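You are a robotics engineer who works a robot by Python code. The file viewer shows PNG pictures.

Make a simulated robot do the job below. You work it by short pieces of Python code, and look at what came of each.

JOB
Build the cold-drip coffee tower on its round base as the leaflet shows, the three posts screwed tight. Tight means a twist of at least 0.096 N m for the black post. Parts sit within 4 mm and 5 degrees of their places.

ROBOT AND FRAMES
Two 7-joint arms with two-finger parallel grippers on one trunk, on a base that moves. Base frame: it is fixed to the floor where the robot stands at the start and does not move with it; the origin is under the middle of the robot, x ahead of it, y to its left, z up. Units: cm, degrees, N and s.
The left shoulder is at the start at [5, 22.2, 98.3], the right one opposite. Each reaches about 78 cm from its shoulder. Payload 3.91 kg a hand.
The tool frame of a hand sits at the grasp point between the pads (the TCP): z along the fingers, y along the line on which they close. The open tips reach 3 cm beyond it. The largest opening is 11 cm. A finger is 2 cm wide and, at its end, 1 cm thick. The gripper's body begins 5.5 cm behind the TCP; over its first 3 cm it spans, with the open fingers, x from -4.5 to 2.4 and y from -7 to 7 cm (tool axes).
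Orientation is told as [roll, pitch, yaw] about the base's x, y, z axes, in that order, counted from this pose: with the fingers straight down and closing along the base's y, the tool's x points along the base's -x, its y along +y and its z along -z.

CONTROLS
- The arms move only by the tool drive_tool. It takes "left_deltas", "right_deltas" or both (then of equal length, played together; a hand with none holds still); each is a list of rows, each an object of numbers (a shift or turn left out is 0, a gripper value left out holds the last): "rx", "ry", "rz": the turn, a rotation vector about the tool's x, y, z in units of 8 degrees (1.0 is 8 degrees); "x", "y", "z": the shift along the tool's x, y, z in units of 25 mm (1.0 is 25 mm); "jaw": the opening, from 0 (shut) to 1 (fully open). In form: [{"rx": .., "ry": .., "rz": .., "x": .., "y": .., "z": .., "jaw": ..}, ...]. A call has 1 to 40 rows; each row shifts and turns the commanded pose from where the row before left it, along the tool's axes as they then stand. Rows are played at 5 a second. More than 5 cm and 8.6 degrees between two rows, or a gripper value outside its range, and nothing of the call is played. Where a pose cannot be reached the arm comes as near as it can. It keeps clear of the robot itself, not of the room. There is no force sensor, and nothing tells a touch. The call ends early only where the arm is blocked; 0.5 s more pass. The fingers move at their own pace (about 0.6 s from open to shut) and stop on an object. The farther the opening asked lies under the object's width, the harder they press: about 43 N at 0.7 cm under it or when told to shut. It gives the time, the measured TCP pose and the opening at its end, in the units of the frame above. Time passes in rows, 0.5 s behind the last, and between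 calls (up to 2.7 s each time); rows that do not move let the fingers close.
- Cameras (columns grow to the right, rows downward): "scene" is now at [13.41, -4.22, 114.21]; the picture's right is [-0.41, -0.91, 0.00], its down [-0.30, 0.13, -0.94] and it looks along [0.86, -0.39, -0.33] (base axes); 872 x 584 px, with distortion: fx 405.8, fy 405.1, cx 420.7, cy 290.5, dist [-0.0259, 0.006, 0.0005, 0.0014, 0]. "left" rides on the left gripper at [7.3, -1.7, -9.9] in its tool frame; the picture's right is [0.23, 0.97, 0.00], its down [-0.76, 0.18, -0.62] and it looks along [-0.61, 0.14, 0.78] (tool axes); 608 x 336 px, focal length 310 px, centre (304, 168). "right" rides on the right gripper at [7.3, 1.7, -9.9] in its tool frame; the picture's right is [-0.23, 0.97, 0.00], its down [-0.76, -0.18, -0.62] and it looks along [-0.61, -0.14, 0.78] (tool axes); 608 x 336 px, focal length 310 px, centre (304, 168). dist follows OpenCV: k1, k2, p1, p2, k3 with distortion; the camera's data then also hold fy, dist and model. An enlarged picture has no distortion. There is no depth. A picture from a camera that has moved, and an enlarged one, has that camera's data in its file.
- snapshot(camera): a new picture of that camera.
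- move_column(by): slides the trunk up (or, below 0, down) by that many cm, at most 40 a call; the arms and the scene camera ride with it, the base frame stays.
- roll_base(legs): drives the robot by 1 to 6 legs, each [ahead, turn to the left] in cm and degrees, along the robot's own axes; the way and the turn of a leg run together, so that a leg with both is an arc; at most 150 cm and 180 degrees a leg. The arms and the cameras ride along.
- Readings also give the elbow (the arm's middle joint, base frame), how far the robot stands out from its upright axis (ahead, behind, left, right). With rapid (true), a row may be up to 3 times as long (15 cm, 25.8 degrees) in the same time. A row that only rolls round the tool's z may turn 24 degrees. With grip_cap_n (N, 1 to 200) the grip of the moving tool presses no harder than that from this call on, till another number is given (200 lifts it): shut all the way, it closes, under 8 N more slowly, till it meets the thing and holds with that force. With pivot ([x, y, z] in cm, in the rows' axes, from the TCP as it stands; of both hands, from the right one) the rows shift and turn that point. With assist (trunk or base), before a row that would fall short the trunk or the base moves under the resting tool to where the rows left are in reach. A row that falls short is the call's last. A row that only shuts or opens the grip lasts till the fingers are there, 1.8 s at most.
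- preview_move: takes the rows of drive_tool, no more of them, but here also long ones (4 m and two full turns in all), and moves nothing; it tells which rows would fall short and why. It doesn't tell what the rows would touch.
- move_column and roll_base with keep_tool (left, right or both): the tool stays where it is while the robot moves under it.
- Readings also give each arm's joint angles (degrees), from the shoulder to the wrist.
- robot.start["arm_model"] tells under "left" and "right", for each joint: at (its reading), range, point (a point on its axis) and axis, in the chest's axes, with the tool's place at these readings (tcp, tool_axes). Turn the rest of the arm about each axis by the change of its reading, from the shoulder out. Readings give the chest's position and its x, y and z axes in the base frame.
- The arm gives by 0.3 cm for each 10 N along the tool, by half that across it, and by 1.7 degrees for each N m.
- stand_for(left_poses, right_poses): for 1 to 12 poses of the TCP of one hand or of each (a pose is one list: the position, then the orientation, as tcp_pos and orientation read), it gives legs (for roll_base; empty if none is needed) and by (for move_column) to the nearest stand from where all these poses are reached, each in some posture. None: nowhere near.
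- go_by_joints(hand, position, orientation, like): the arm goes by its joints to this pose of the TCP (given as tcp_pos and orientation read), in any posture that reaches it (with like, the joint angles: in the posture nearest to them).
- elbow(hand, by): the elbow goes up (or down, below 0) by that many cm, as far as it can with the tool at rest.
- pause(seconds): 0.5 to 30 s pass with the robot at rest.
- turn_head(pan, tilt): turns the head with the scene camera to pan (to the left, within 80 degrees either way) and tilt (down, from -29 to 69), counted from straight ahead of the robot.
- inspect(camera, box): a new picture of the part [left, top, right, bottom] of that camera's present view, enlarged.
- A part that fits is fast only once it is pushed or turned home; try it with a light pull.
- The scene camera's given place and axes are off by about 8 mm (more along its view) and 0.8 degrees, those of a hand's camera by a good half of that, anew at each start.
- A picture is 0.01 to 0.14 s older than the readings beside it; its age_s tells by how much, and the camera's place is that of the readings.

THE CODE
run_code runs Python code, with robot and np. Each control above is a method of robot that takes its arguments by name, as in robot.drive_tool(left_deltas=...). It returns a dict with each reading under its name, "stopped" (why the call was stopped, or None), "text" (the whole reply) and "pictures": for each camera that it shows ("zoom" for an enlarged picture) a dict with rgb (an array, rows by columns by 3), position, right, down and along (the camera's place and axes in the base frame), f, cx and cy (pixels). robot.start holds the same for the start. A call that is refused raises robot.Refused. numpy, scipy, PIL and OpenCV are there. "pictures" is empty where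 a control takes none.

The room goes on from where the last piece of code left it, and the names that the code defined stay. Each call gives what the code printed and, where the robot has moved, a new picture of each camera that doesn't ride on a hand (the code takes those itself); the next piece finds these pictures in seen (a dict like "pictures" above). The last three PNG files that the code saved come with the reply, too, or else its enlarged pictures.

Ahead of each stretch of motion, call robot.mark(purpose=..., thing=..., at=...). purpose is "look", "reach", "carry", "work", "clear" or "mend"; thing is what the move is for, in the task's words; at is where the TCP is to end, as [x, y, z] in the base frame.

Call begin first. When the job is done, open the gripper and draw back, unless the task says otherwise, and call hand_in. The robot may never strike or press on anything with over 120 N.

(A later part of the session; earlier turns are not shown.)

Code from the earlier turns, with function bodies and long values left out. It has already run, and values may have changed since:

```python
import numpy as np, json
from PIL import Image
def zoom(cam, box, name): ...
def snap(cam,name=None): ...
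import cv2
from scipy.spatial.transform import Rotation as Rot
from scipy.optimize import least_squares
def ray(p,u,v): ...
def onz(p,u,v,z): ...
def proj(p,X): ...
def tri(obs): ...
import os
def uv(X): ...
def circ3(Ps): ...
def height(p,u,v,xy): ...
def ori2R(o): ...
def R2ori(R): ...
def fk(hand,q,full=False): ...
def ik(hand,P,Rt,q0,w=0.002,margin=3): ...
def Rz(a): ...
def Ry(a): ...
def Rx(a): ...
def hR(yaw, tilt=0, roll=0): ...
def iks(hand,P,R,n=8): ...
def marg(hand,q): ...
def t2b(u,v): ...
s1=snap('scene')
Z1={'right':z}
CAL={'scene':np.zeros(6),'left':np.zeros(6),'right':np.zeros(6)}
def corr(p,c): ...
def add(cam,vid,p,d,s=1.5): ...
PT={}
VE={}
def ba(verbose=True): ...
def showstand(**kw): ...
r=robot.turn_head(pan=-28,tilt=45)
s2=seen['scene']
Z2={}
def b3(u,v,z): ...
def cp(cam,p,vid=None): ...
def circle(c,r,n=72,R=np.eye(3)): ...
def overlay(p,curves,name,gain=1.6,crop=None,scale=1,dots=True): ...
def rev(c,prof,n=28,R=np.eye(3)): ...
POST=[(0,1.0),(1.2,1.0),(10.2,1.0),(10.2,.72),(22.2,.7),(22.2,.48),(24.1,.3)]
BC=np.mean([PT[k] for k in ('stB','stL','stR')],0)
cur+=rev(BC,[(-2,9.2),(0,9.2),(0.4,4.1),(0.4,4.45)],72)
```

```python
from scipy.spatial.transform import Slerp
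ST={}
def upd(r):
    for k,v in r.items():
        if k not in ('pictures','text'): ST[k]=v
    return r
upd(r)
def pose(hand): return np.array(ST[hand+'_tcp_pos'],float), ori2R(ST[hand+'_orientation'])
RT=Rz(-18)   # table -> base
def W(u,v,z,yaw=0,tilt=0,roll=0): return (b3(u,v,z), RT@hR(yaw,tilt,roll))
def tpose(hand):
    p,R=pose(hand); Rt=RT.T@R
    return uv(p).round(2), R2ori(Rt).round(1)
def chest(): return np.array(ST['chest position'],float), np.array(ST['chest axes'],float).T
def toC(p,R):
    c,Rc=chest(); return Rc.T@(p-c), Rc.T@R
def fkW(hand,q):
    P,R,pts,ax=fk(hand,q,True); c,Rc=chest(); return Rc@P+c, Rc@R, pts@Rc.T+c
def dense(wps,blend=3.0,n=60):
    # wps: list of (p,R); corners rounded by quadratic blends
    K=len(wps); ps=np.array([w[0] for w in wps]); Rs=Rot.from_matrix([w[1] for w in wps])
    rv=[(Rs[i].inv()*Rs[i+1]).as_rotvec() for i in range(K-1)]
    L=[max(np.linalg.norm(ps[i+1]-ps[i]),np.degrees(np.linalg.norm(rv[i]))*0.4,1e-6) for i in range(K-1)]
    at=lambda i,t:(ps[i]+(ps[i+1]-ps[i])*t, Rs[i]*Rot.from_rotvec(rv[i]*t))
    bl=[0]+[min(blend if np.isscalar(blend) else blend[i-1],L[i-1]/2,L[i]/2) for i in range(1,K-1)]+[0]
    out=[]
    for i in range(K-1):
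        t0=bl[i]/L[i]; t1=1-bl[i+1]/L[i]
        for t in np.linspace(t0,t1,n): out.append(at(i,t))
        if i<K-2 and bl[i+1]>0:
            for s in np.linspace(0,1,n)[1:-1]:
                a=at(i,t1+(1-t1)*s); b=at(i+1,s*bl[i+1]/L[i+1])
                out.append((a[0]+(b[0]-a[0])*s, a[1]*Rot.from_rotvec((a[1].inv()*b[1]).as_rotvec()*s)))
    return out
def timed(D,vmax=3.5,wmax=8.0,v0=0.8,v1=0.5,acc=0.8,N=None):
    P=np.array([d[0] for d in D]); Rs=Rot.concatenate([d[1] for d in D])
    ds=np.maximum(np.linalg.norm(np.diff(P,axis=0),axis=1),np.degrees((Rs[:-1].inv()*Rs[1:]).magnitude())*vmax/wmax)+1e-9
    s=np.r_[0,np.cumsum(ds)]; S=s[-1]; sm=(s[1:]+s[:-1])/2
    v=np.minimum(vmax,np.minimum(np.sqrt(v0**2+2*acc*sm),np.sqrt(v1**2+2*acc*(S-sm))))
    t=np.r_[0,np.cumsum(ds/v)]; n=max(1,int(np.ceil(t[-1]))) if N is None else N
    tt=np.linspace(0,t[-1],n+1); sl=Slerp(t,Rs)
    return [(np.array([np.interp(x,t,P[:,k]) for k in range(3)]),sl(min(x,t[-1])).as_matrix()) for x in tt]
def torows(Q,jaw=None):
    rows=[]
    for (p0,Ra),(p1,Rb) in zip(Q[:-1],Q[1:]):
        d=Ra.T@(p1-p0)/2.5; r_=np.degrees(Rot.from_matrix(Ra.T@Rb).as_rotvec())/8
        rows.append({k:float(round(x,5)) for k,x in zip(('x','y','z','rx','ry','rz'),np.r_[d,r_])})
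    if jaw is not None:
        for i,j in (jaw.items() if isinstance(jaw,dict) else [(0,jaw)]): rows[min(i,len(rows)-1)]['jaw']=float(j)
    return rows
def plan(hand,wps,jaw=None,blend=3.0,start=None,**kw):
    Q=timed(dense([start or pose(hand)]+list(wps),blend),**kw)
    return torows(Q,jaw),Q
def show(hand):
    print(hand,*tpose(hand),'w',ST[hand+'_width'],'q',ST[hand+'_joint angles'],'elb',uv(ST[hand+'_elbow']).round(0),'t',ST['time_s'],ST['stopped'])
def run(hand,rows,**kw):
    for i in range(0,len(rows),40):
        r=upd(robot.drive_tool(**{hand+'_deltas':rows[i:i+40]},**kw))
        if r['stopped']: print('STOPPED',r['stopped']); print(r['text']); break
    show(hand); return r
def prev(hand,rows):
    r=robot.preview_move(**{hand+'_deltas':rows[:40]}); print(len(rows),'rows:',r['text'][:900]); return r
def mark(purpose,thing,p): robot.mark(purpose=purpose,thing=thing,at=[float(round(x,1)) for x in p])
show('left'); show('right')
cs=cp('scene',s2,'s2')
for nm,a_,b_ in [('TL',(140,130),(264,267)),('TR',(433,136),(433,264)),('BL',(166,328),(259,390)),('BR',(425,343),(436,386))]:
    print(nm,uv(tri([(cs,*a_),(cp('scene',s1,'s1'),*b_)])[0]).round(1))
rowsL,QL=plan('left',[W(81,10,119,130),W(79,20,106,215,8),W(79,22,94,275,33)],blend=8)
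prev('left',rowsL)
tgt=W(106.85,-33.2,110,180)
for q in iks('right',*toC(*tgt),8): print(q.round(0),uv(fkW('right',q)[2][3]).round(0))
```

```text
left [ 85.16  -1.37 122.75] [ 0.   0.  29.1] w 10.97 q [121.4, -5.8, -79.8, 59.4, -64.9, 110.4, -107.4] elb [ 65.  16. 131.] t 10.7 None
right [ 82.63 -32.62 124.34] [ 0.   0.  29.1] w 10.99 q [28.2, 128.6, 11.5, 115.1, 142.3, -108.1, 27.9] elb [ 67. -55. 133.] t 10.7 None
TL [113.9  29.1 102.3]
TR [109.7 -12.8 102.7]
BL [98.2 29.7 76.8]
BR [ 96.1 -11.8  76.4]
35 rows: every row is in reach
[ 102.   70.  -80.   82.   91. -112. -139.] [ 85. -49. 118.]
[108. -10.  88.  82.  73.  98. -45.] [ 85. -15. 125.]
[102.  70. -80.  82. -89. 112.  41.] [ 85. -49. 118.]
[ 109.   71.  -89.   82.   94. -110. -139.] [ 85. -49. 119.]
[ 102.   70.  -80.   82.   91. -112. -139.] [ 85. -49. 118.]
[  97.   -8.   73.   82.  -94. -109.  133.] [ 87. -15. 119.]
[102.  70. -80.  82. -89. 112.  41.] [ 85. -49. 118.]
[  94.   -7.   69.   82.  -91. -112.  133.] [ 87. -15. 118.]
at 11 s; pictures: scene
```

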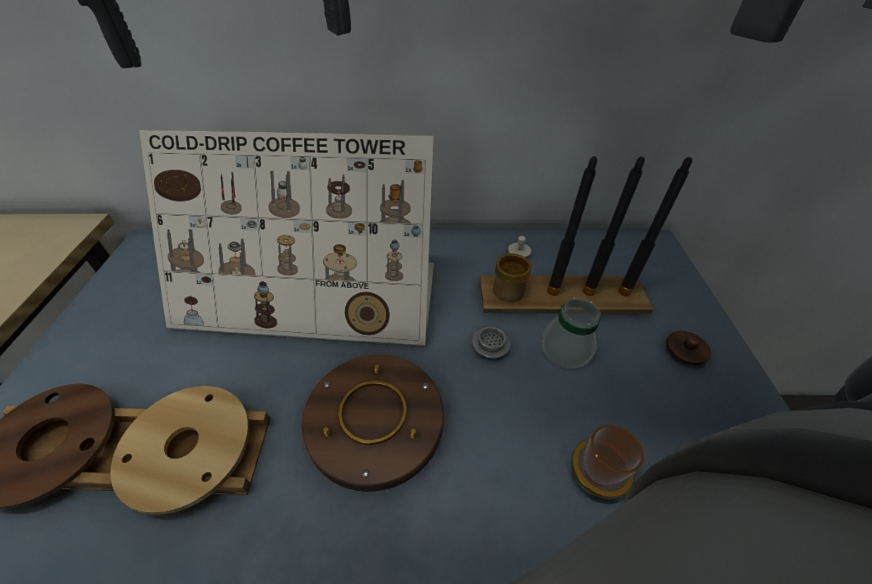

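```python
qg,e=ik('right',*toC(*tgt),np.array([122,68,-104,82,100,-102,-140.])); print(qg.round(0),e)
q0=np.array(ST['right_joint angles'])
for t in np.linspace(0,1,9):
    P_,R_,pts_=fkW('right',q0+(qg-q0)*t); print(uv(P_).round(0),(RT.T@R_)[:,2].round(2),uv(pts_[3]).round(0))
mark('reach','the dark plate (wait beside it, clear of the base)',QL[-1][0])
r=run('left',rowsL)
print(tpose('left'),uv(QL[-1][0]),R2ori(RT.T@QL[-1][1]))
pl3=snap('left','l.png')
```

```text
[ 121.   70. -106.   82.   99. -105. -139.] 3.3029715569437964e-05
[ 83. -33. 124.] [ 0. -0. -1.] [ 67. -55. 133.]
[ 86. -37. 123.] [ 0.01  0.16 -0.99] [ 67. -57. 128.]
[ 89. -39. 120.] [-0.    0.29 -0.96] [ 69. -59. 124.]
[ 92. -40. 117.] [-0.03  0.37 -0.93] [ 71. -59. 120.]
[ 96. -39. 114.] [-0.07  0.4  -0.91] [ 74. -58. 118.]
[ 99. -37. 111.] [-0.1   0.38 -0.92] [ 77. -57. 116.]
[101. -35. 109.] [-0.11  0.3  -0.95] [ 80. -54. 116.]
[104. -34. 109.] [-0.08  0.17 -0.98] [ 83. -52. 118.]
[107. -33. 110.] [ 0.  0. -1.] [ 85. -50. 121.]
left [79.02 22.   93.97] [ -0.1 -33.  -85. ] w 10.97 q [106.2, 41.2, -124.8, 87.1, -39.4, 63.0, 89.6] elb [ 52.  35. 120.] t 18.1 None
(array([79.02, 22.  , 93.97]), array([ -0.1, -33. , -85. ])) [79. 22. 94.] [  0. -33. -85.]
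at 18 s; pictures: scene, l.png
```

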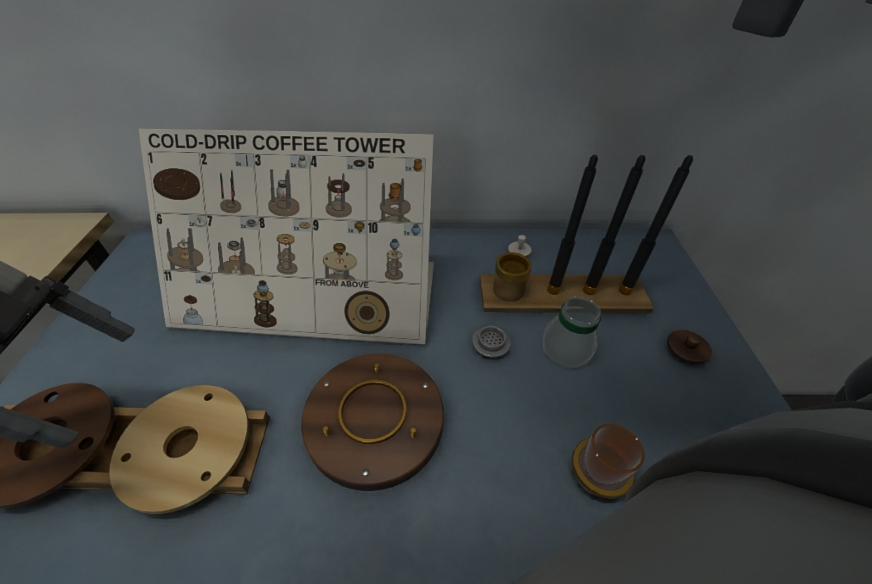

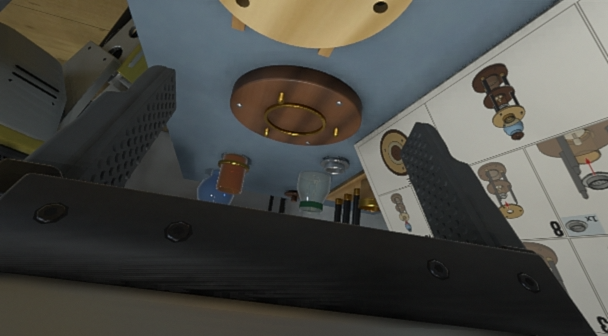

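```python
mark('reach','the first post',tgt[0])
r=upd(robot.go_by_joints(hand='right',position=[float(x) for x in tgt[0]],orientation=[float(x) for x in R2ori(tgt[1])],like=[float(x) for x in qg]))
show('right')
pr3=snap('right','r.png')
Z3={}
Z3['Lbase']=zoom('left',[225,55,370,155],'z1.png')
```

```text
right [106.85 -33.21 109.96] [  -0.2    0.1 -179.8] w 10.99 q [116.3, 70.5, -98.4, 81.8, 96.4, -107.2, -139.5] elb [ 85. -50. 120.] t 21.9 None
at 22 s; pictures: scene, r.png, z1.png
```

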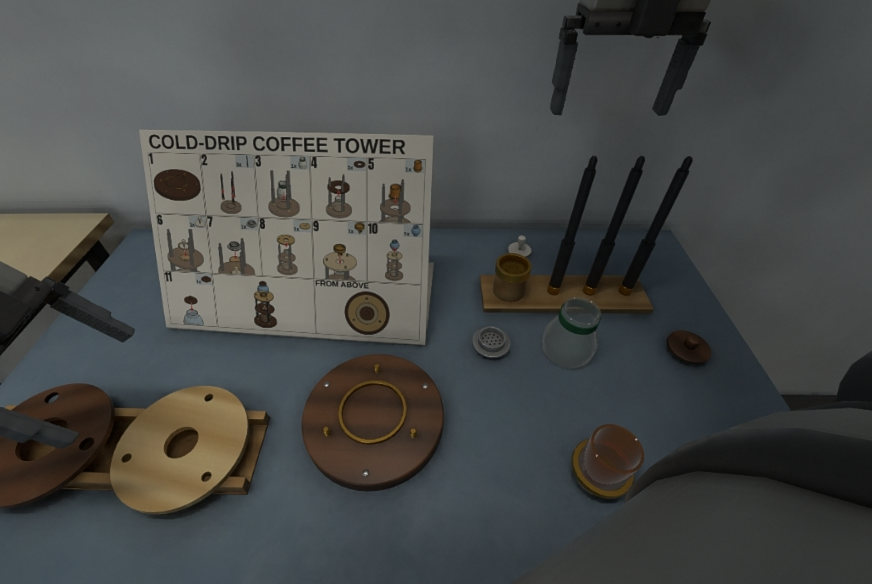

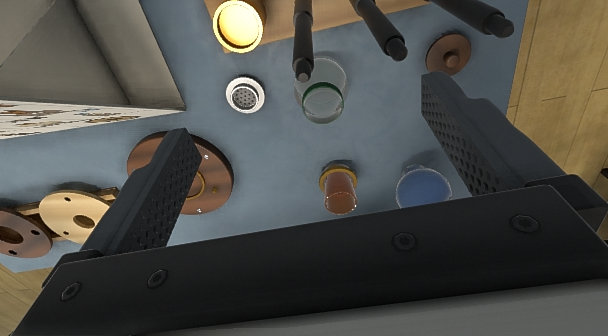

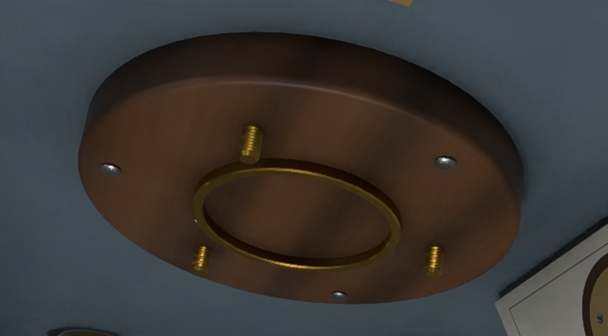

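```python
Z3['Rt']=zoom('right',[270,0,530,144],'z1.png')
Z3['Rb']=zoom('right',[0,70,290,270],'z2.png')
Z3['Sh']=zoom('scene',[520,0,740,200],'z3.png')
```

```text
at 22 s; pictures: z1.png, z2.png, z3.png
```

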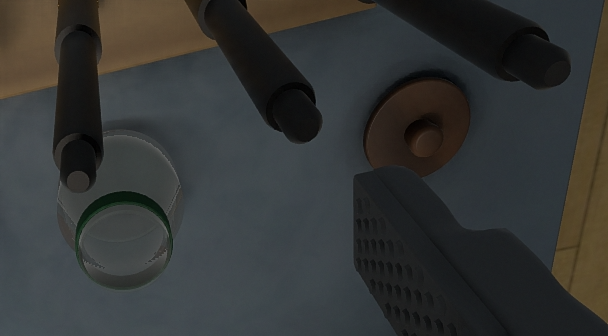

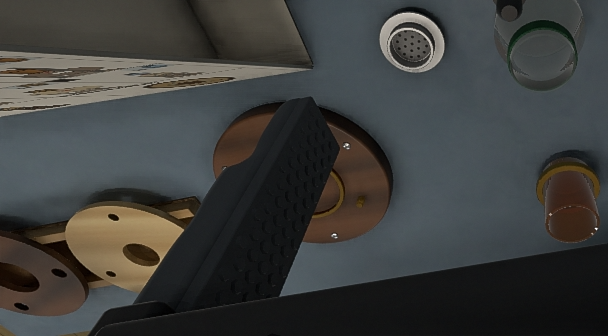

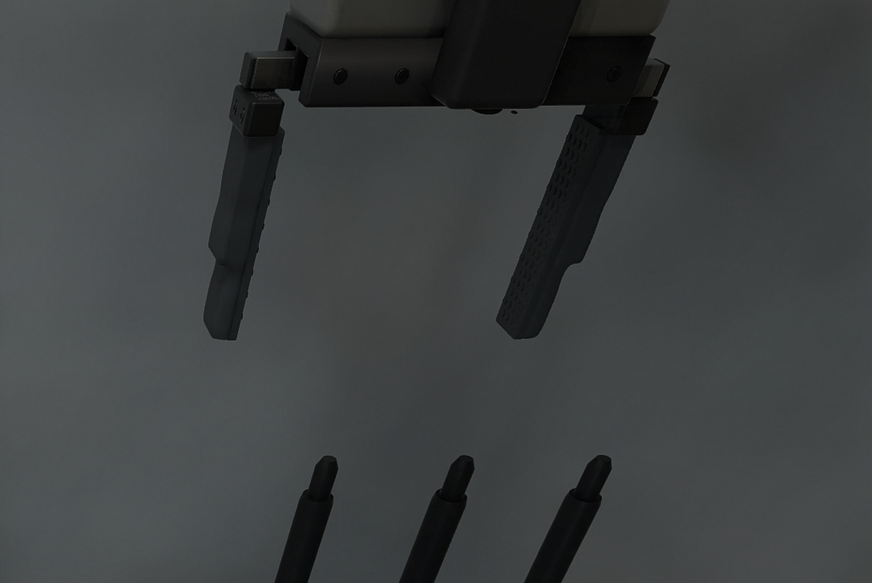

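```python
add('right','r3',Z3['Rt'],{'p1t':(78,181),'p2t':(305,128),'p3t':(557,72),'lidk':(429,142)},1.2)
add('right','r3',Z3['Rb'],{'sieve':(411,46),'scrR':(346,146),'scrF':(335,236),'stR':(360,205),'lB':(113,217),'lL':(110,274),'lC':(141,255),'dR':(59,273)},1.2)
add('left','l3',Z3['Lbase'],{'scrF':(111,169),'scrL':(445,162),'scrR':(340,295),'stL':(250,158),'stR':(200,271),'stB':(434,275)},1.5)
add('scene','s3',Z3['Sh'],{'p1t':(329,459),'p2t':(466,459),'p3t':(603,459)},1.5)
ba()
for n in ('p1t','p2t','p3t','stB','stL','stR','filt','lidk'): print(n,uv(PT[n]).round(2))
print({v:VE[v].round(2) for v in ('r3','l3','s3')})
def line(a,b,n=12): return np.linspace(np.array(a,float),np.array(b,float),n)
def fingers(hand):
    p,R=pose(hand); w=ST[hand+'_width']/2; out=[]
    for s in (1,-1):
        c=np.vstack([line([-1,s*w,3],[1,s*w,3],5),line([1,s*w,3],[1,s*w,-4],8),line([-1,s*w,3],[-1,s*w,-4],8),line([1,s*w,3],[1,s*(w+1),3],3),line([-1,s*w,3],[-1,s*(w+1),3],3)])
        out.append(c@R.T+p)
    out.append(np.vstack([line([-2.4,-7,-5.5],[-2.4,7,-5.5],15),line([2.4,-7,-5.5],[2.4,7,-5.5],15),line([-4.5,-2,-5.5],[-4.5,2,-5.5],5)])@R.T+p)
    return out
overlay(cp('scene',Z3['Sh'],'s3'),fingers('right'),'z1.png',crop=(180,0,700,350),scale=1.7)
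_=overlay(cp('right',pr3),fingers('right'),'z2.png',scale=1.5)
```

```text
cost 41.5 n 224
scene [ 0.82  1.12 -0.27 -0.46 -0.71  0.36]
left [ 0.22  0.26  0.35  0.15 -0.05 -0.1 ]
right [-0.01  0.02  0.08 -0.18  0.09  0.38]
  big s0 BR [2.9 3.3]
  big s1 BR [1.3 3. ]
p1t [106.63 -33.2  101.26]
p2t [106.64 -39.2  101.25]
p3t [106.63 -45.22 101.26]
stB [89.83 -5.26 79.01]
stL [80.54  0.14 79.01]
stR [ 80.55 -10.58  79.01]
filt [118.29 -29.4   79.1 ]
lidk [ 95.22 -51.09  78.66]
{'r3': array([-0.02, -0.  ,  0.  ,  0.04, -0.02, -0.  ]), 'l3': array([ 0.03,  0.02,  0.01, -0.04,  0.06,  0.01]), 's3': array([-0.  ,  0.01,  0.  , -0.01, -0.  ,  0.  ])}
at 22 s; pictures: z1.png, z2.png
```

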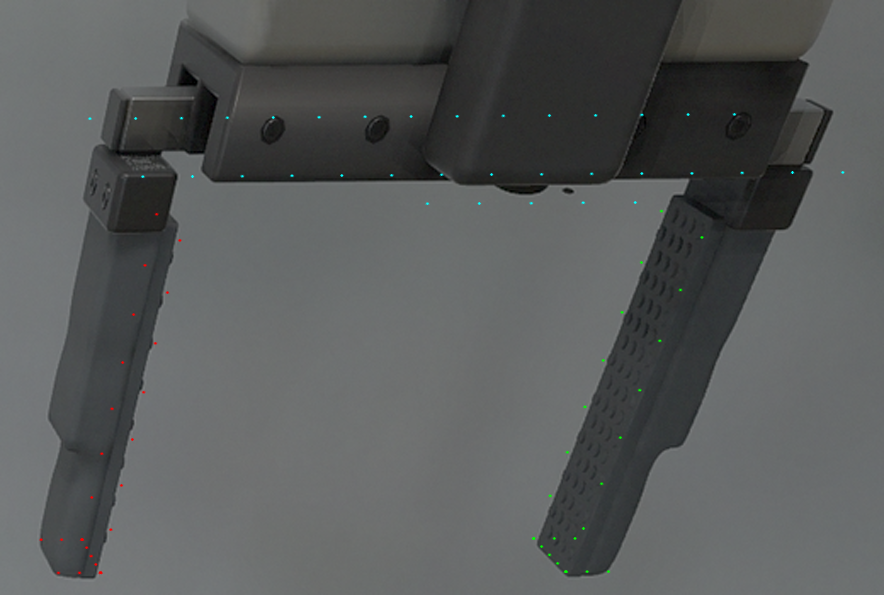

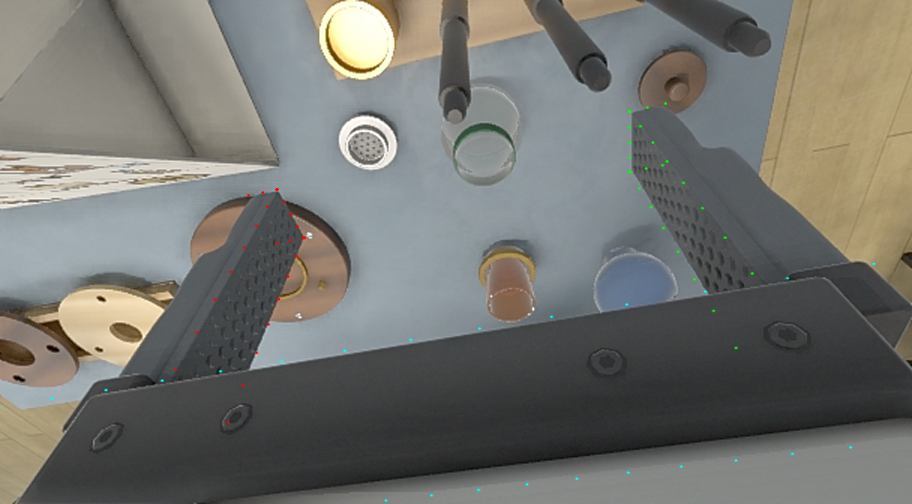

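```python
g=(np.r_[PT['p1t'][:2],97.8],RT@hR(180))
rows,Q=plan('right',[g],jaw=0.3,vmax=2.0,v0=0.5,acc=0.4)
print(len(rows),[round(q[0][2],1) for q in Q])
mark('reach','the first post',g[0])
r=run('right',rows)
pr4=snap('right','r.png')
Z4={'Rt':zoom('right',[200,0,420,240],'z1.png')}
def postcurves(xy,z0=77.1,R=np.eye(3)): return rev(np.r_[xy[:2],z0],[(0,1.0),(1.2,1.0),(10.3,1.0),(22.25,.62),(24.15,.3)],16,R)
_=overlay(cp('right',Z4['Rt']),postcurves(PT['p1t']),'z1.png',scale=1.6)
```

```text
9 [np.float64(110.0), np.float64(109.3), np.float64(108.2), np.float64(106.7), np.float64(104.9), np.float64(102.9), np.float64(101.0), np.float64(99.6), np.float64(98.5), np.float64(97.8)]
right [106.73 -33.11  97.77] [  0.    0.  179.7] w 3.3 q [104.4, 75.2, -105.0, 88.8, 93.6, -89.1, -137.6] elb [ 84. -51. 117.] t 24.2 None
at 24 s; pictures: scene, r.png, z1.png
```

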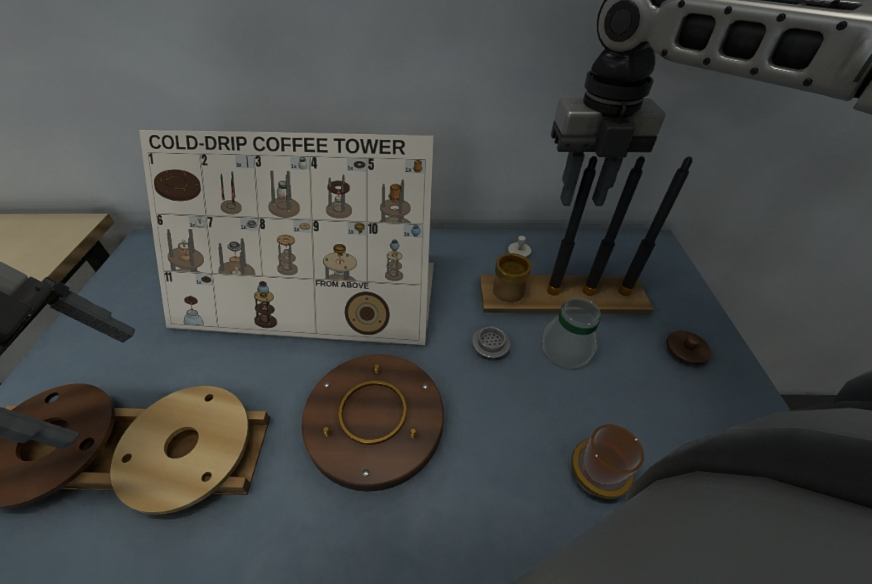

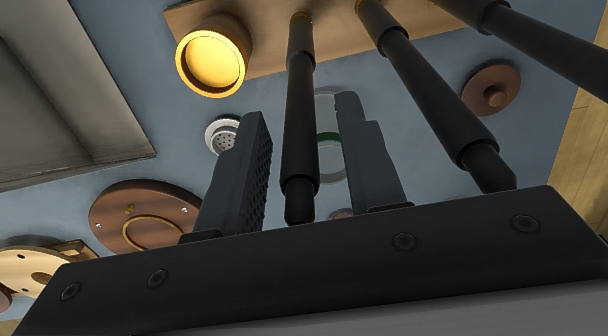

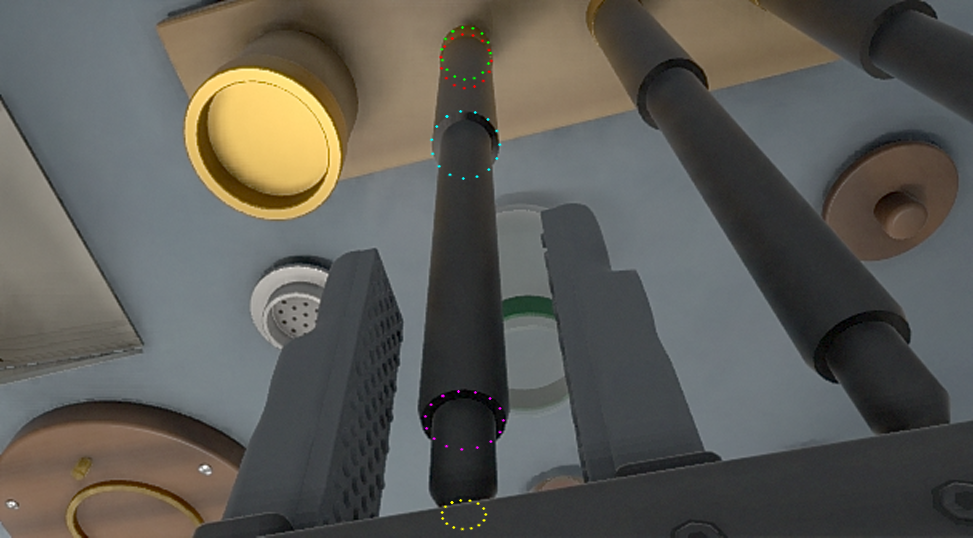

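```python
def nudge(hand,d=(0,0,0),rot=(0,0,0),n=1,jaw=None):
    # d, rot in table axes (cm, deg); relative rows
    p,R=pose(hand); dd=R.T@(RT@np.array(d,float))/2.5/n; rr=R.T@(RT@np.array(rot,float))/8/n
    rows=[{k:float(x) for k,x in zip(('x','y','z','rx','ry','rz'),np.r_[dd,rr])} for i in range(n)]
    if jaw is not None: rows[0]['jaw']=float(jaw)
    return rows
rows=nudge('right',(-0.08,-0.07,0))+[{'jaw':0.0}]
r=run('right',rows,grip_cap_n=30)
Z4['Rt2']=zoom('right',[200,0,420,240],'z1.png')
G1=pose('right')
overlay(cp('right',Z4['Rt2']),postcurves(PT['p1t']),'z1.png',scale=1.6)
Z4['S']=zoom('scene',[520,100,700,310],'z2.png')
_=overlay(cp('scene',Z4['S']),postcurves(PT['p1t']),'z2.png',scale=1.3)
```

```text
right [106.55 -33.18  97.67] [ -0.1   0.1 179.7] w 1.41 q [104.4, 75.5, -104.9, 89.0, 93.6, -89.0, -137.6] elb [ 84. -51. 117.] t 25.3 None
at 25 s; pictures: scene, z1.png, z2.png
```

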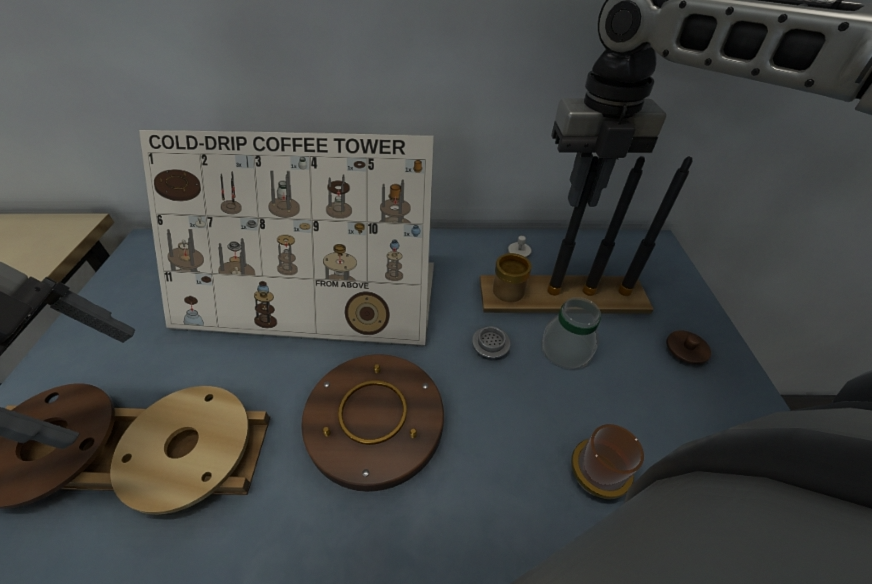

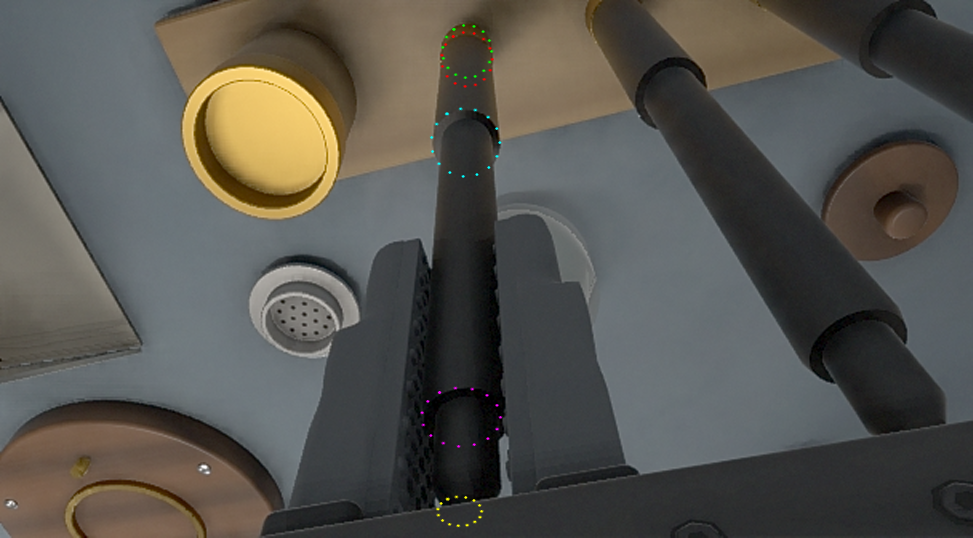

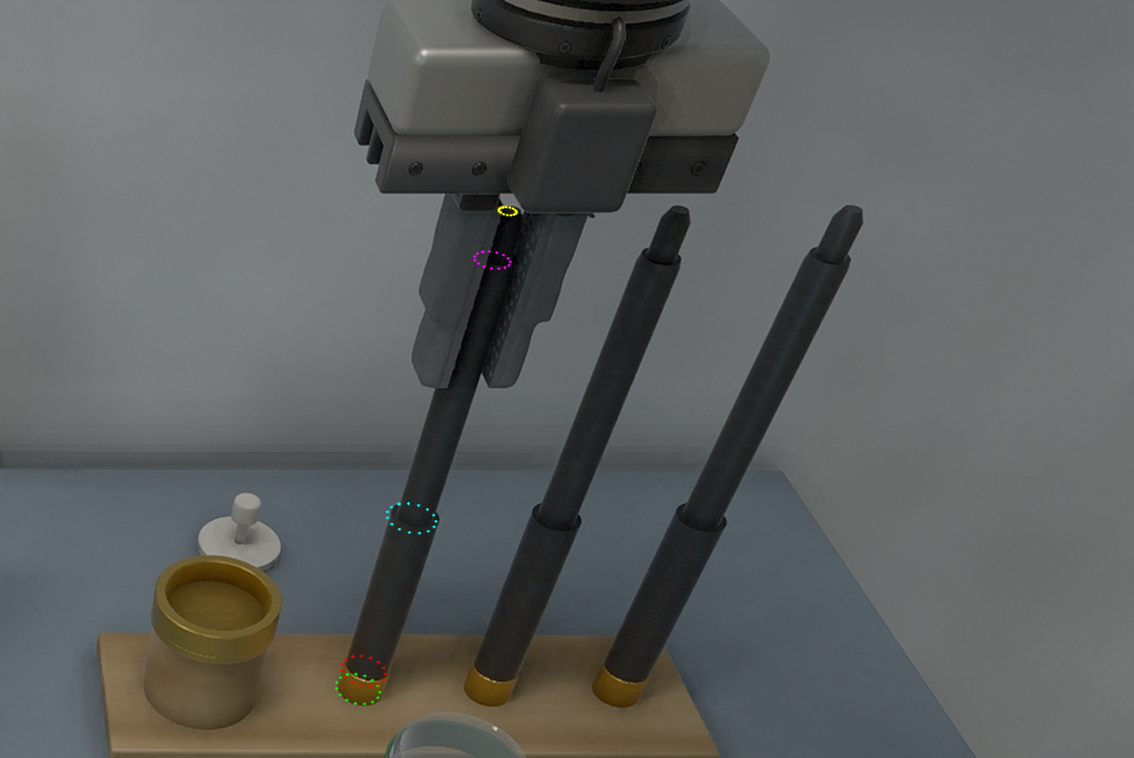

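```python
p0,_=pose('right'); u0=uv(p0); sB=uv(PT['stB'])
wps=[W(u0[0],u0[1],107,180),W(95,-21,107,215),W(sB[0],sB[1],106,248),W(sB[0],sB[1],102.2,248)]
rows,Q=plan('right',wps,blend=[4,6,3],vmax=3.0,v0=0.4,acc=0.5)
for q in Q[:6]: print(uv(q[0]).round(2))
prev('right',rows)
mark('carry','the first post',Q[-1][0])
r=run('right',rows)
def views(tag,S=(300,320,445,417),L=(245,75,360,175),Rr=(245,0,360,80)):
    V={'S':zoom('scene',list(S),'z1.png'),'L':zoom('left',list(L),'z2.png'),'R':zoom('right',list(Rr),'z3.png'),'pose':pose('right')}
    return V
V=views('a')
```

```text
[106.55 -33.18  97.67]
[106.55 -33.18  98.28]
[106.55 -33.18  99.34]
[106.55 -33.18 100.86]
[106.55 -33.18 102.83]
[106.25 -32.87 105.19]
20 rows: every row is in reach
right [ 89.7   -5.42 102.12] [  -0.2   -0.3 -111.8] w 1.41 q [105.3, 38.7, -97.3, 106.8, 102.5, -89.0, -151.9] elb [ 91. -34. 121.] t 29.7 None
at 30 s; pictures: scene, z1.png, z2.png, z3.png
```

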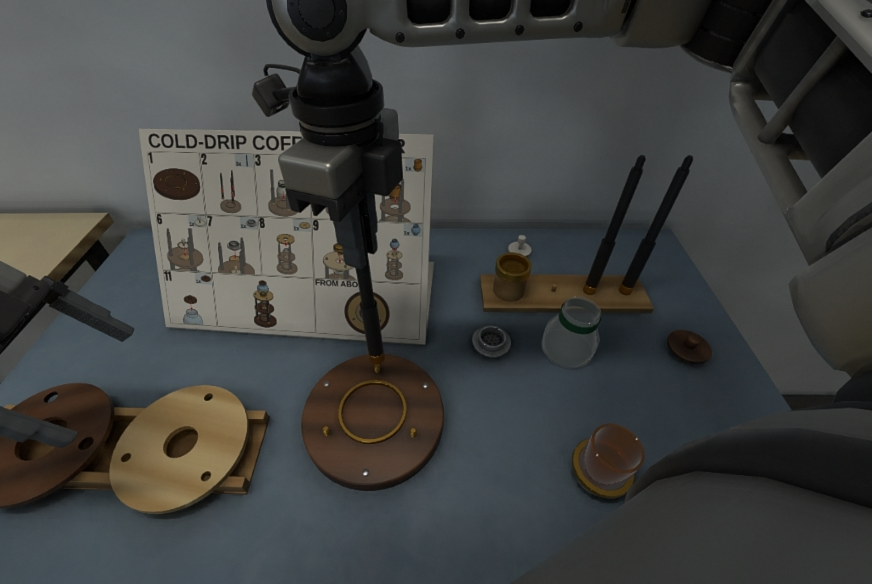

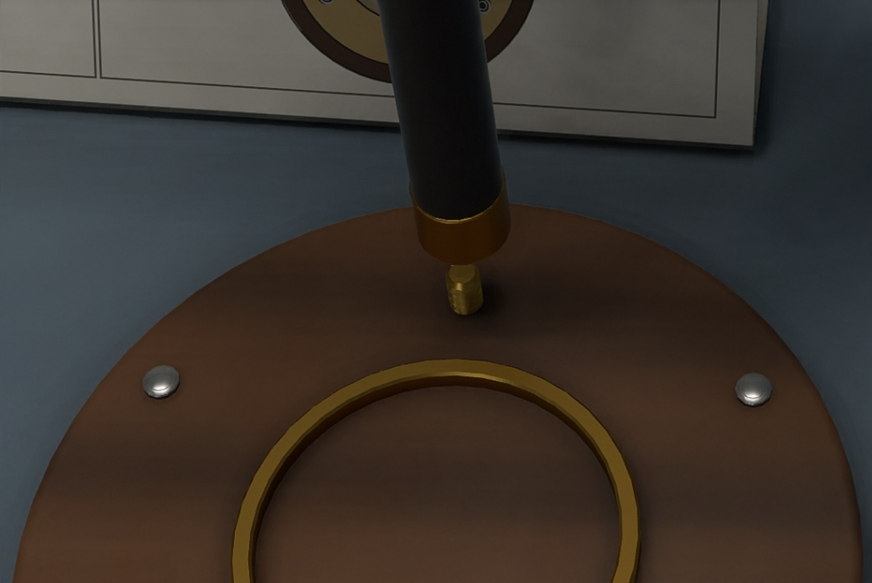

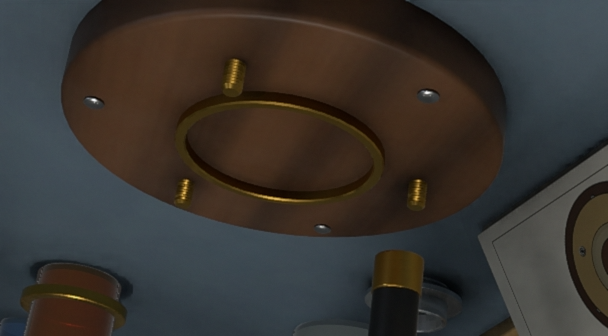

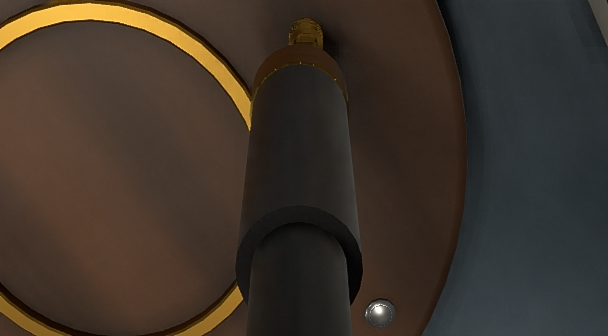

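```python
from scipy import ndimage as ndi
def cylpts(p,c,r,h0,h1,R=np.eye(3),arcs=(0,),sides=True,n=14,span=75):
    # silhouette of a cylinder: list of 3D polylines (near arcs at given heights, and both sides)
    c=np.array(c,float); e=R.T@(np.array(p['position'])-c); a0=np.arctan2(e[1],e[0]); D=np.hypot(e[0],e[1])
    out=[]
    for h in arcs:
        if isinstance(h,tuple): h,rr,kind=h
        else: rr,kind=r,'near'
        sp=np.radians(span)
        a=a0+(np.linspace(-sp,sp,n) if kind=='near' else np.pi+np.linspace(-sp,sp,n) if kind=='far' else np.linspace(-np.pi,np.pi,3*n,endpoint=False))
        out.append(np.stack([rr*np.cos(a),rr*np.sin(a),h+0*a],1)@R.T+c)
    if sides and D>r:
        da=np.arccos(r/D)
        for s in (1,-1):
            a=a0+s*da; out.append(line([r*np.cos(a),r*np.sin(a),h0],[r*np.cos(a),r*np.sin(a),h1],n//2+1)@R.T+c)
    return out
def edges(p,curves,k=6,sig=1.0,thr=1.0):
    im=ndi.gaussian_filter(np.sqrt(p['rgb'].astype(float))*16,(sig,sig,0)); H,Wd=im.shape[:2]
    T_=[];N_=[];Wt=[]
    s=np.arange(-k,k+.01,.25)
    for c in curves:
        q=proj(p,c); t=np.gradient(q,axis=0); t/=np.linalg.norm(t,axis=1)[:,None]+1e-9; nn=np.stack([-t[:,1],t[:,0]],1)
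        xy=q[:,None,:]+s[None,:,None]*nn[:,None,:]-0.5
        val=np.stack([ndi.map_coordinates(im[...,ch],[xy[...,1],xy[...,0]],order=1,mode='nearest') for ch in range(3)],-1)
        g=np.linalg.norm(np.gradient(ndi.gaussian_filter1d(val,2,axis=1),axis=1),axis=2)*4
        i=np.argmax(g*np.exp(-0.5*(s/k)**2),1); gm=g[np.arange(len(q)),i]
        ok=(gm>thr)&(i>0)&(i<len(s)-1)&(q[:,0]>2)&(q[:,0]<Wd-2)&(q[:,1]>2)&(q[:,1]<H-2)
        T_.append(q+s[i][:,None]*nn);N_.append(nn);Wt.append(ok*1.0)
    return np.vstack(T_),np.vstack(N_),np.concatenate(Wt)
def efit(model,x0,ks=(8,4,3),prior=None,thr=1.0):
    # model(x) -> list of (pic, curves)
    x=np.array(x0,float)
    for k in ks:
        E=[edges(p,c,k,thr=thr) for p,c in model(x)]
        def f(y):
            r=[((proj(p,np.vstack(c))-e[0])*e[1]).sum(1)*e[2] for (p,c),e in zip(model(y),E)]
            if prior is not None: r.append((y-x0)/np.array(prior))
            return np.concatenate(r)
        s=least_squares(f,x,loss='cauchy',f_scale=1.0,diff_step=None,x_scale='jac'); x=s.x
    return x,float(np.median(np.abs(s.fun[np.abs(s.fun)>0])))
def shift(p,d): q=dict(p); q['cx']=p['cx']+d[0]; q['cy']=p['cy']+d[1]; return q
def studc(p,k): return cylpts(p,np.r_[PT[k][:2],78.0],0.38,0.1,0.7,arcs=(0,),n=10)
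def ringc(p): 
    c=np.mean([PT[k] for k in ('stB','stL','stR')],0); c[2]=RINGZ
    return [circle(c,RINGI,60),circle(c,RINGO,60)]
RINGZ,RINGI,RINGO=78.3,3.95,4.3
def footc(p,c,R=np.eye(3)): return cylpts(p,c,1.0,0.1,3.0,R,arcs=(0,1.2))
CAM={'S':'scene','L':'left','R':'right'}
def foot(V,k,c0,keys='SLR',draw=True):
    P_={}
    for n in keys:
        p=cp(CAM[n],V[n]); d,e=efit(lambda x:[(shift(p,x),studc(p,k))],[0,0],ks=(7,3),prior=[20,20]); P_[n]=shift(p,d); print(n,'reg',d.round(1),round(e,2),end='; ')
    x,e=efit(lambda x:[(P_[n],footc(P_[n],x)) for n in keys],c0,ks=(16,10,5,3))
    print('\nfoot',uv(x).round(2),'minus stud',(uv(x)-uv(PT[k])).round(2),round(e,2))
    if draw:
        ims=[]
        for n in keys:
            c=proj(P_[n],[(x+PT[k])/2])[0].astype(int); H,Wd=P_[n]['rgb'].shape[:2]
            x0=int(np.clip(c[0]-100,0,Wd-200)); y0=int(np.clip(c[1]-110,0,H-220))
            ims.append(overlay(P_[n],footc(P_[n],x)+studc(P_[n],k),None,crop=(x0,y0,x0+200,y0+220),scale=2))
        Image.fromarray(np.hstack(ims)).save('fit.png')
    for f_ in ('z1.png','z2.png','z3.png'):
        if os.path.exists(f_): os.remove(f_)
    return x,P_
p,R=pose('right'); x,P_=foot(V,'stB',p+R@[0,0,20.7])
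print('in hand',R.T@(x-p))
```

```text
S reg [-1.2  3.3] 0.42; L reg [-1.9 -2.5] 0.32; R reg [0.2 0.7] 0.71; 
foot [89.43 -5.57 81.52] minus stud [-0.4  -0.31  2.51] 0.83
in hand [-0.13623062 -0.12860803 20.60300415]
at 30 s; pictures: fit.png
```

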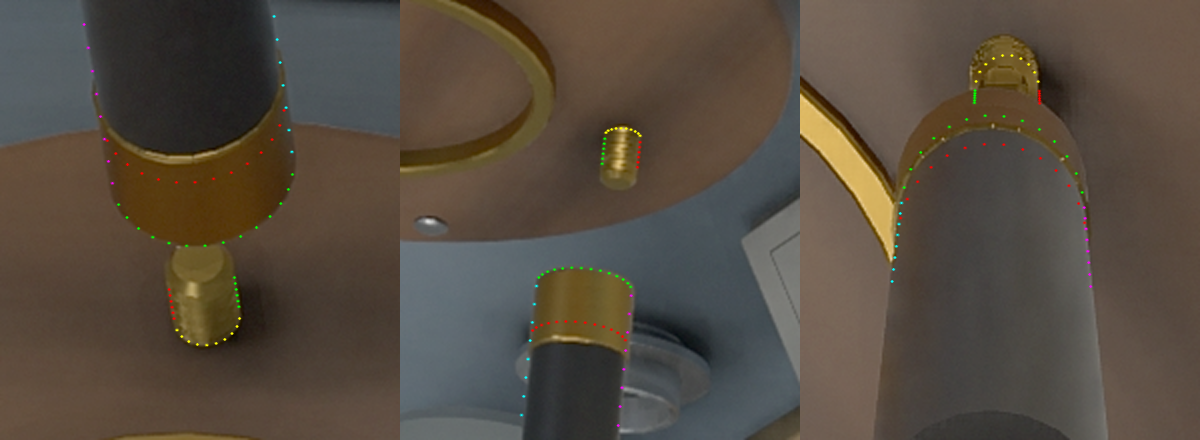

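```python
BC=np.mean([PT[k] for k in ('stB','stL','stR')],0); BC[2]=78.0
pS=cp('scene',Z2['base'],'s2'); pL=cp('left',Z3['Lbase'],'l3')
def ringm(p,x,c=None):
    c=BC if c is None else c
    return cylpts(p,c,x[1],0,0,arcs=((x[2],x[0],'near'),(x[2],x[1],'far')),sides=False,n=30,span=88)+cylpts(p,c,x[1],0,0,arcs=((x[3],x[1],'near'),(x[3],x[0],'far')),sides=False,n=20,span=60)
def sm(p,x): return sum([cylpts(p,np.r_[PT[k][:2],78.0],x[4],0.1,0.7,arcs=(x[3],),n=10) for k in ('stB','stL','stR')],[])
xr,e=efit(lambda x:[(p,ringm(p,x,BC+[x[5],x[6],0])+sm(p,x)) for p in (pS,pL)],[3.95,4.3,0.3,0,.38,0,0],ks=(4,3,2)); print(xr.round(3),e)
overlay(pS,ringm(pS,xr,BC+[xr[5],xr[6],0])+sm(pS,xr),'z1.png',crop=(200,40,640,400),scale=2)
_=overlay(pL,ringm(pL,xr,BC+[xr[5],xr[6],0])+sm(pL,xr),'z2.png',crop=(150,100,480,300),scale=3)
```

```text
[ 4.01   4.343  0.113 -0.087  0.377  0.095  0.019] 0.2839482681382057
at 30 s; pictures: z1.png, z2.png
```

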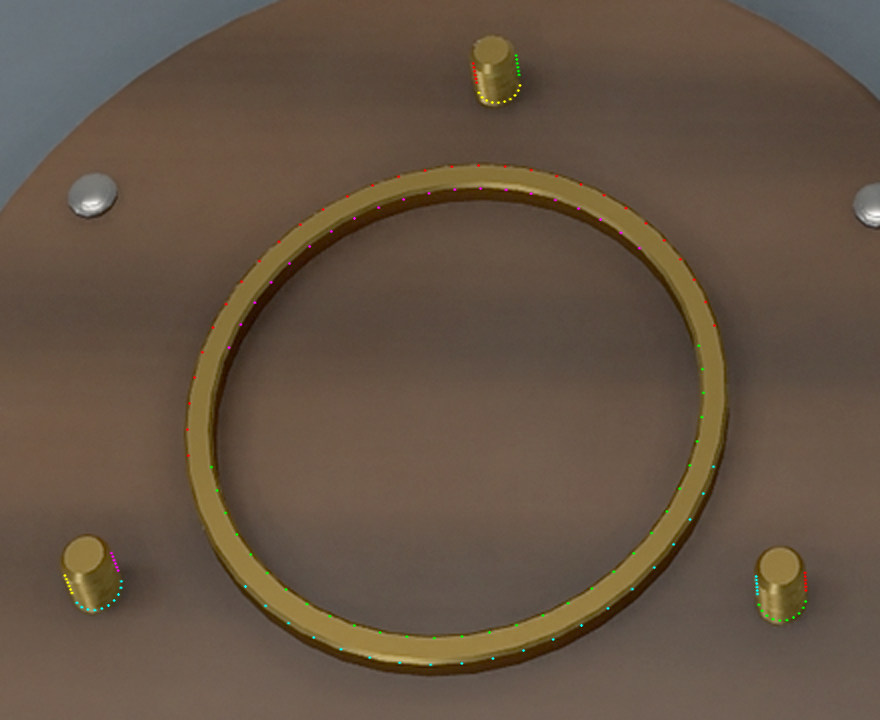

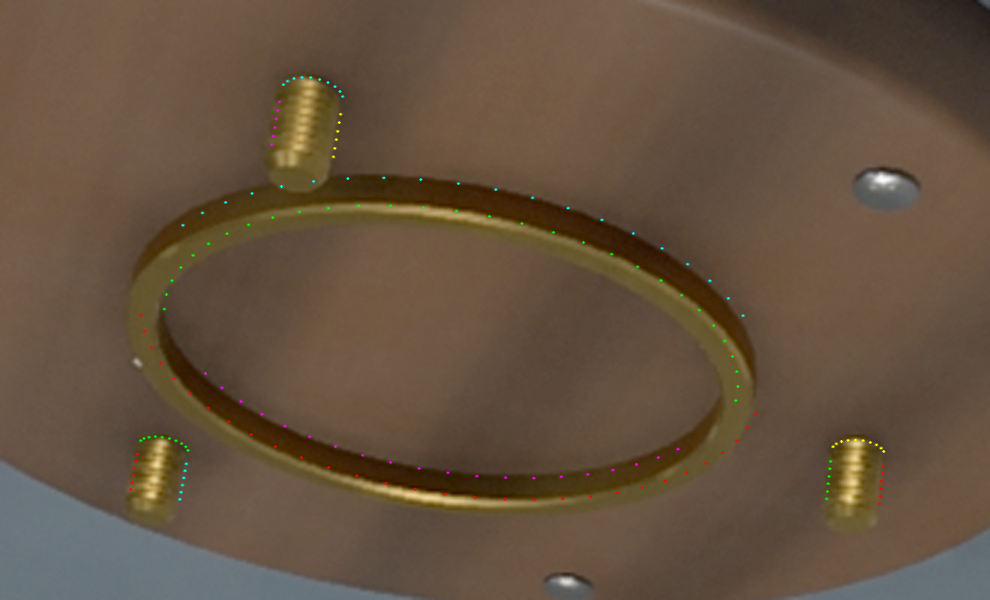

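```python
BZ=77.85
def studc(p,k): return cylpts(p,np.r_[PT[k][:2],BZ],0.39,0.15,0.85,arcs=(0,),n=12)
FH,FR_=1.55,1.02
def footc(p,c,R=np.eye(3),fh=None,fr=None): return cylpts(p,c,fr or FR_,0.1,1.4,R,arcs=(0,fh or FH),n=16)
def foot(V,k,c0,keys='SLR',free=False,reg=None):
    P_={}
    for n in keys:
        p=cp(CAM[n],V[n])
        if reg and n in reg: d=np.array(reg[n]);e=0
        else:
            best=None
            for d0 in ([0,0],[0,-6],[0,6],[5,0],[-5,0]) if n=='R' else ([0,0],):
                d,e=efit(lambda x:[(shift(p,x),studc(p,k))],d0,ks=(6,3),prior=[20,20])
                if best is None or e<best[1]: best=(d,e)
            d,e=best
        P_[n]=shift(p,d); print(n,'reg',d.round(1),round(e,2),end='; ')
    if free:
        y,e=efit(lambda x:[(P_[n],footc(P_[n],x[:3],fh=x[3],fr=x[4])) for n in keys],np.r_[c0,FH,FR_],ks=(16,10,5,3)); x=y[:3]; print('sizes',y[3:])
    else: x,e=efit(lambda x:[(P_[n],footc(P_[n],x)) for n in keys],c0,ks=(16,10,5,3))
    print('\nfoot',uv(x).round(2),'minus stud',(uv(x)-uv(PT[k])).round(2),round(e,2))
    ims=[]
    for n in keys:
        c=proj(P_[n],[(x+PT[k])/2])[0].astype(int); H,Wd=P_[n]['rgb'].shape[:2]
        x0=int(np.clip(c[0]-100,0,Wd-200)); y0=int(np.clip(c[1]-110,0,H-220))
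        ims.append(overlay(P_[n],footc(P_[n],x)+studc(P_[n],k),None,crop=(x0,y0,x0+200,y0+220),scale=2))
    Image.fromarray(np.hstack(ims)).save('fit.png')
    for f_ in ('z1.png','z2.png','z3.png'):
        if os.path.exists(f_): os.remove(f_)
    return x,P_
x,P_=foot(V,'stB',x,keys='SL',free=True)
x,P_=foot(V,'stB',x,free=True)
print('in hand',R.T@(x-p))
```

```text
S reg [-1.9 -0.6] 0.2; L reg [-2.4  0.7] 0.25; sizes [1.6615764  1.03242579]

foot [89.48 -5.56 81.37] minus stud [-0.35 -0.29  2.36] 0.26
S reg [-1.9 -0.6] 0.2; L reg [-2.4  0.7] 0.25; R reg [-1.2 -6.6] 0.26; sizes [1.66540542 1.03613631]

foot [89.47 -5.55 81.38] minus stud [-0.36 -0.28  2.37] 0.46
in hand [-0.09921691 -0.09308569 20.74098852]
at 30 s; pictures: fit.png
```

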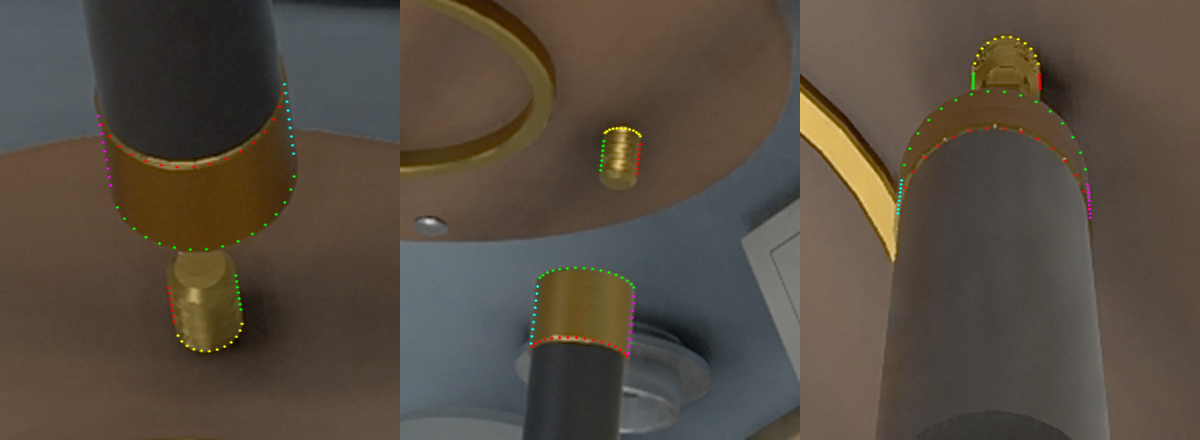

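```python
FH,FR_=1.66,1.035
rows=nudge('right',(0.36,0.28,-1.2),n=2)+nudge('right',(0,0,-0.8),n=2)
r=run('right',rows)
V=views('b'); p,R=pose('right')
x,P_=foot(V,'stB',p+R@[-0.1,-0.09,20.74],keys='SL')
print('in hand',R.T@(x-p))
```

```text
right [ 90.27  -5.18 100.41] [  -0.2   -0.3 -111.8] w 1.41 q [103.1, 38.3, -98.3, 105.9, 100.3, -87.3, -152.5] elb [ 91. -34. 121.] t 30.7 None
S reg [-1.9 -0.2] 0.19; L reg [-2.3  0.2] 0.19; 
foot [90.01 -5.25 79.54] minus stud [0.18 0.01 0.52] 0.24
in hand [-0.05235576 -0.13605603 20.87488237]
at 31 s; pictures: scene, fit.png
```

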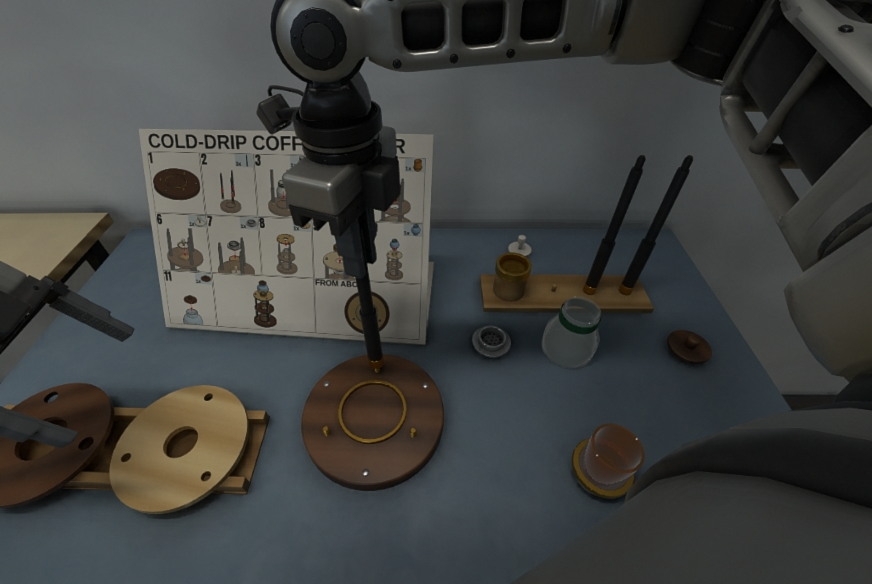

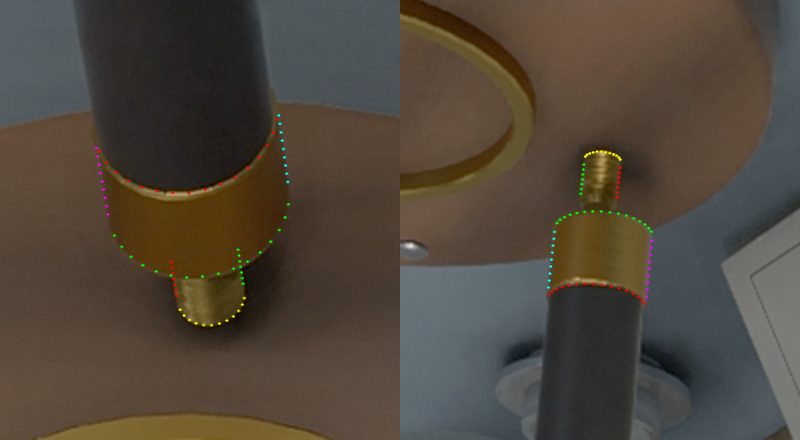

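```python
rows=nudge('right',(-0.17,0,-0.3),n=1)+nudge('right',(0,0,-0.7),n=3)
r=run('right',rows)
V=views('c'); p,R=pose('right')
REG={'S':[-1.9,-0.3],'L':[-2.3,0.4]}
x,P_=foot(V,'stB',p+R@[-0.07,-0.11,20.8],keys='SL',reg=REG)
print('in hand',R.T@(x-p))
```

```text
right [89.94 -5.19 99.29] [  -0.2   -0.3 -111.8] w 1.41 q [102.7, 38.1, -99.9, 106.5, 99.4, -85.5, -152.0] elb [ 91. -34. 120.] t 31.8 None
S reg [-1.9 -0.3] 0; L reg [-2.3  0.4] 0; 
foot [89.82 -5.22 78.55] minus stud [-0.01  0.04 -0.46] 0.27
in hand [ 0.0393731  -0.02719215 20.73600827]
at 32 s; pictures: scene, fit.png
```

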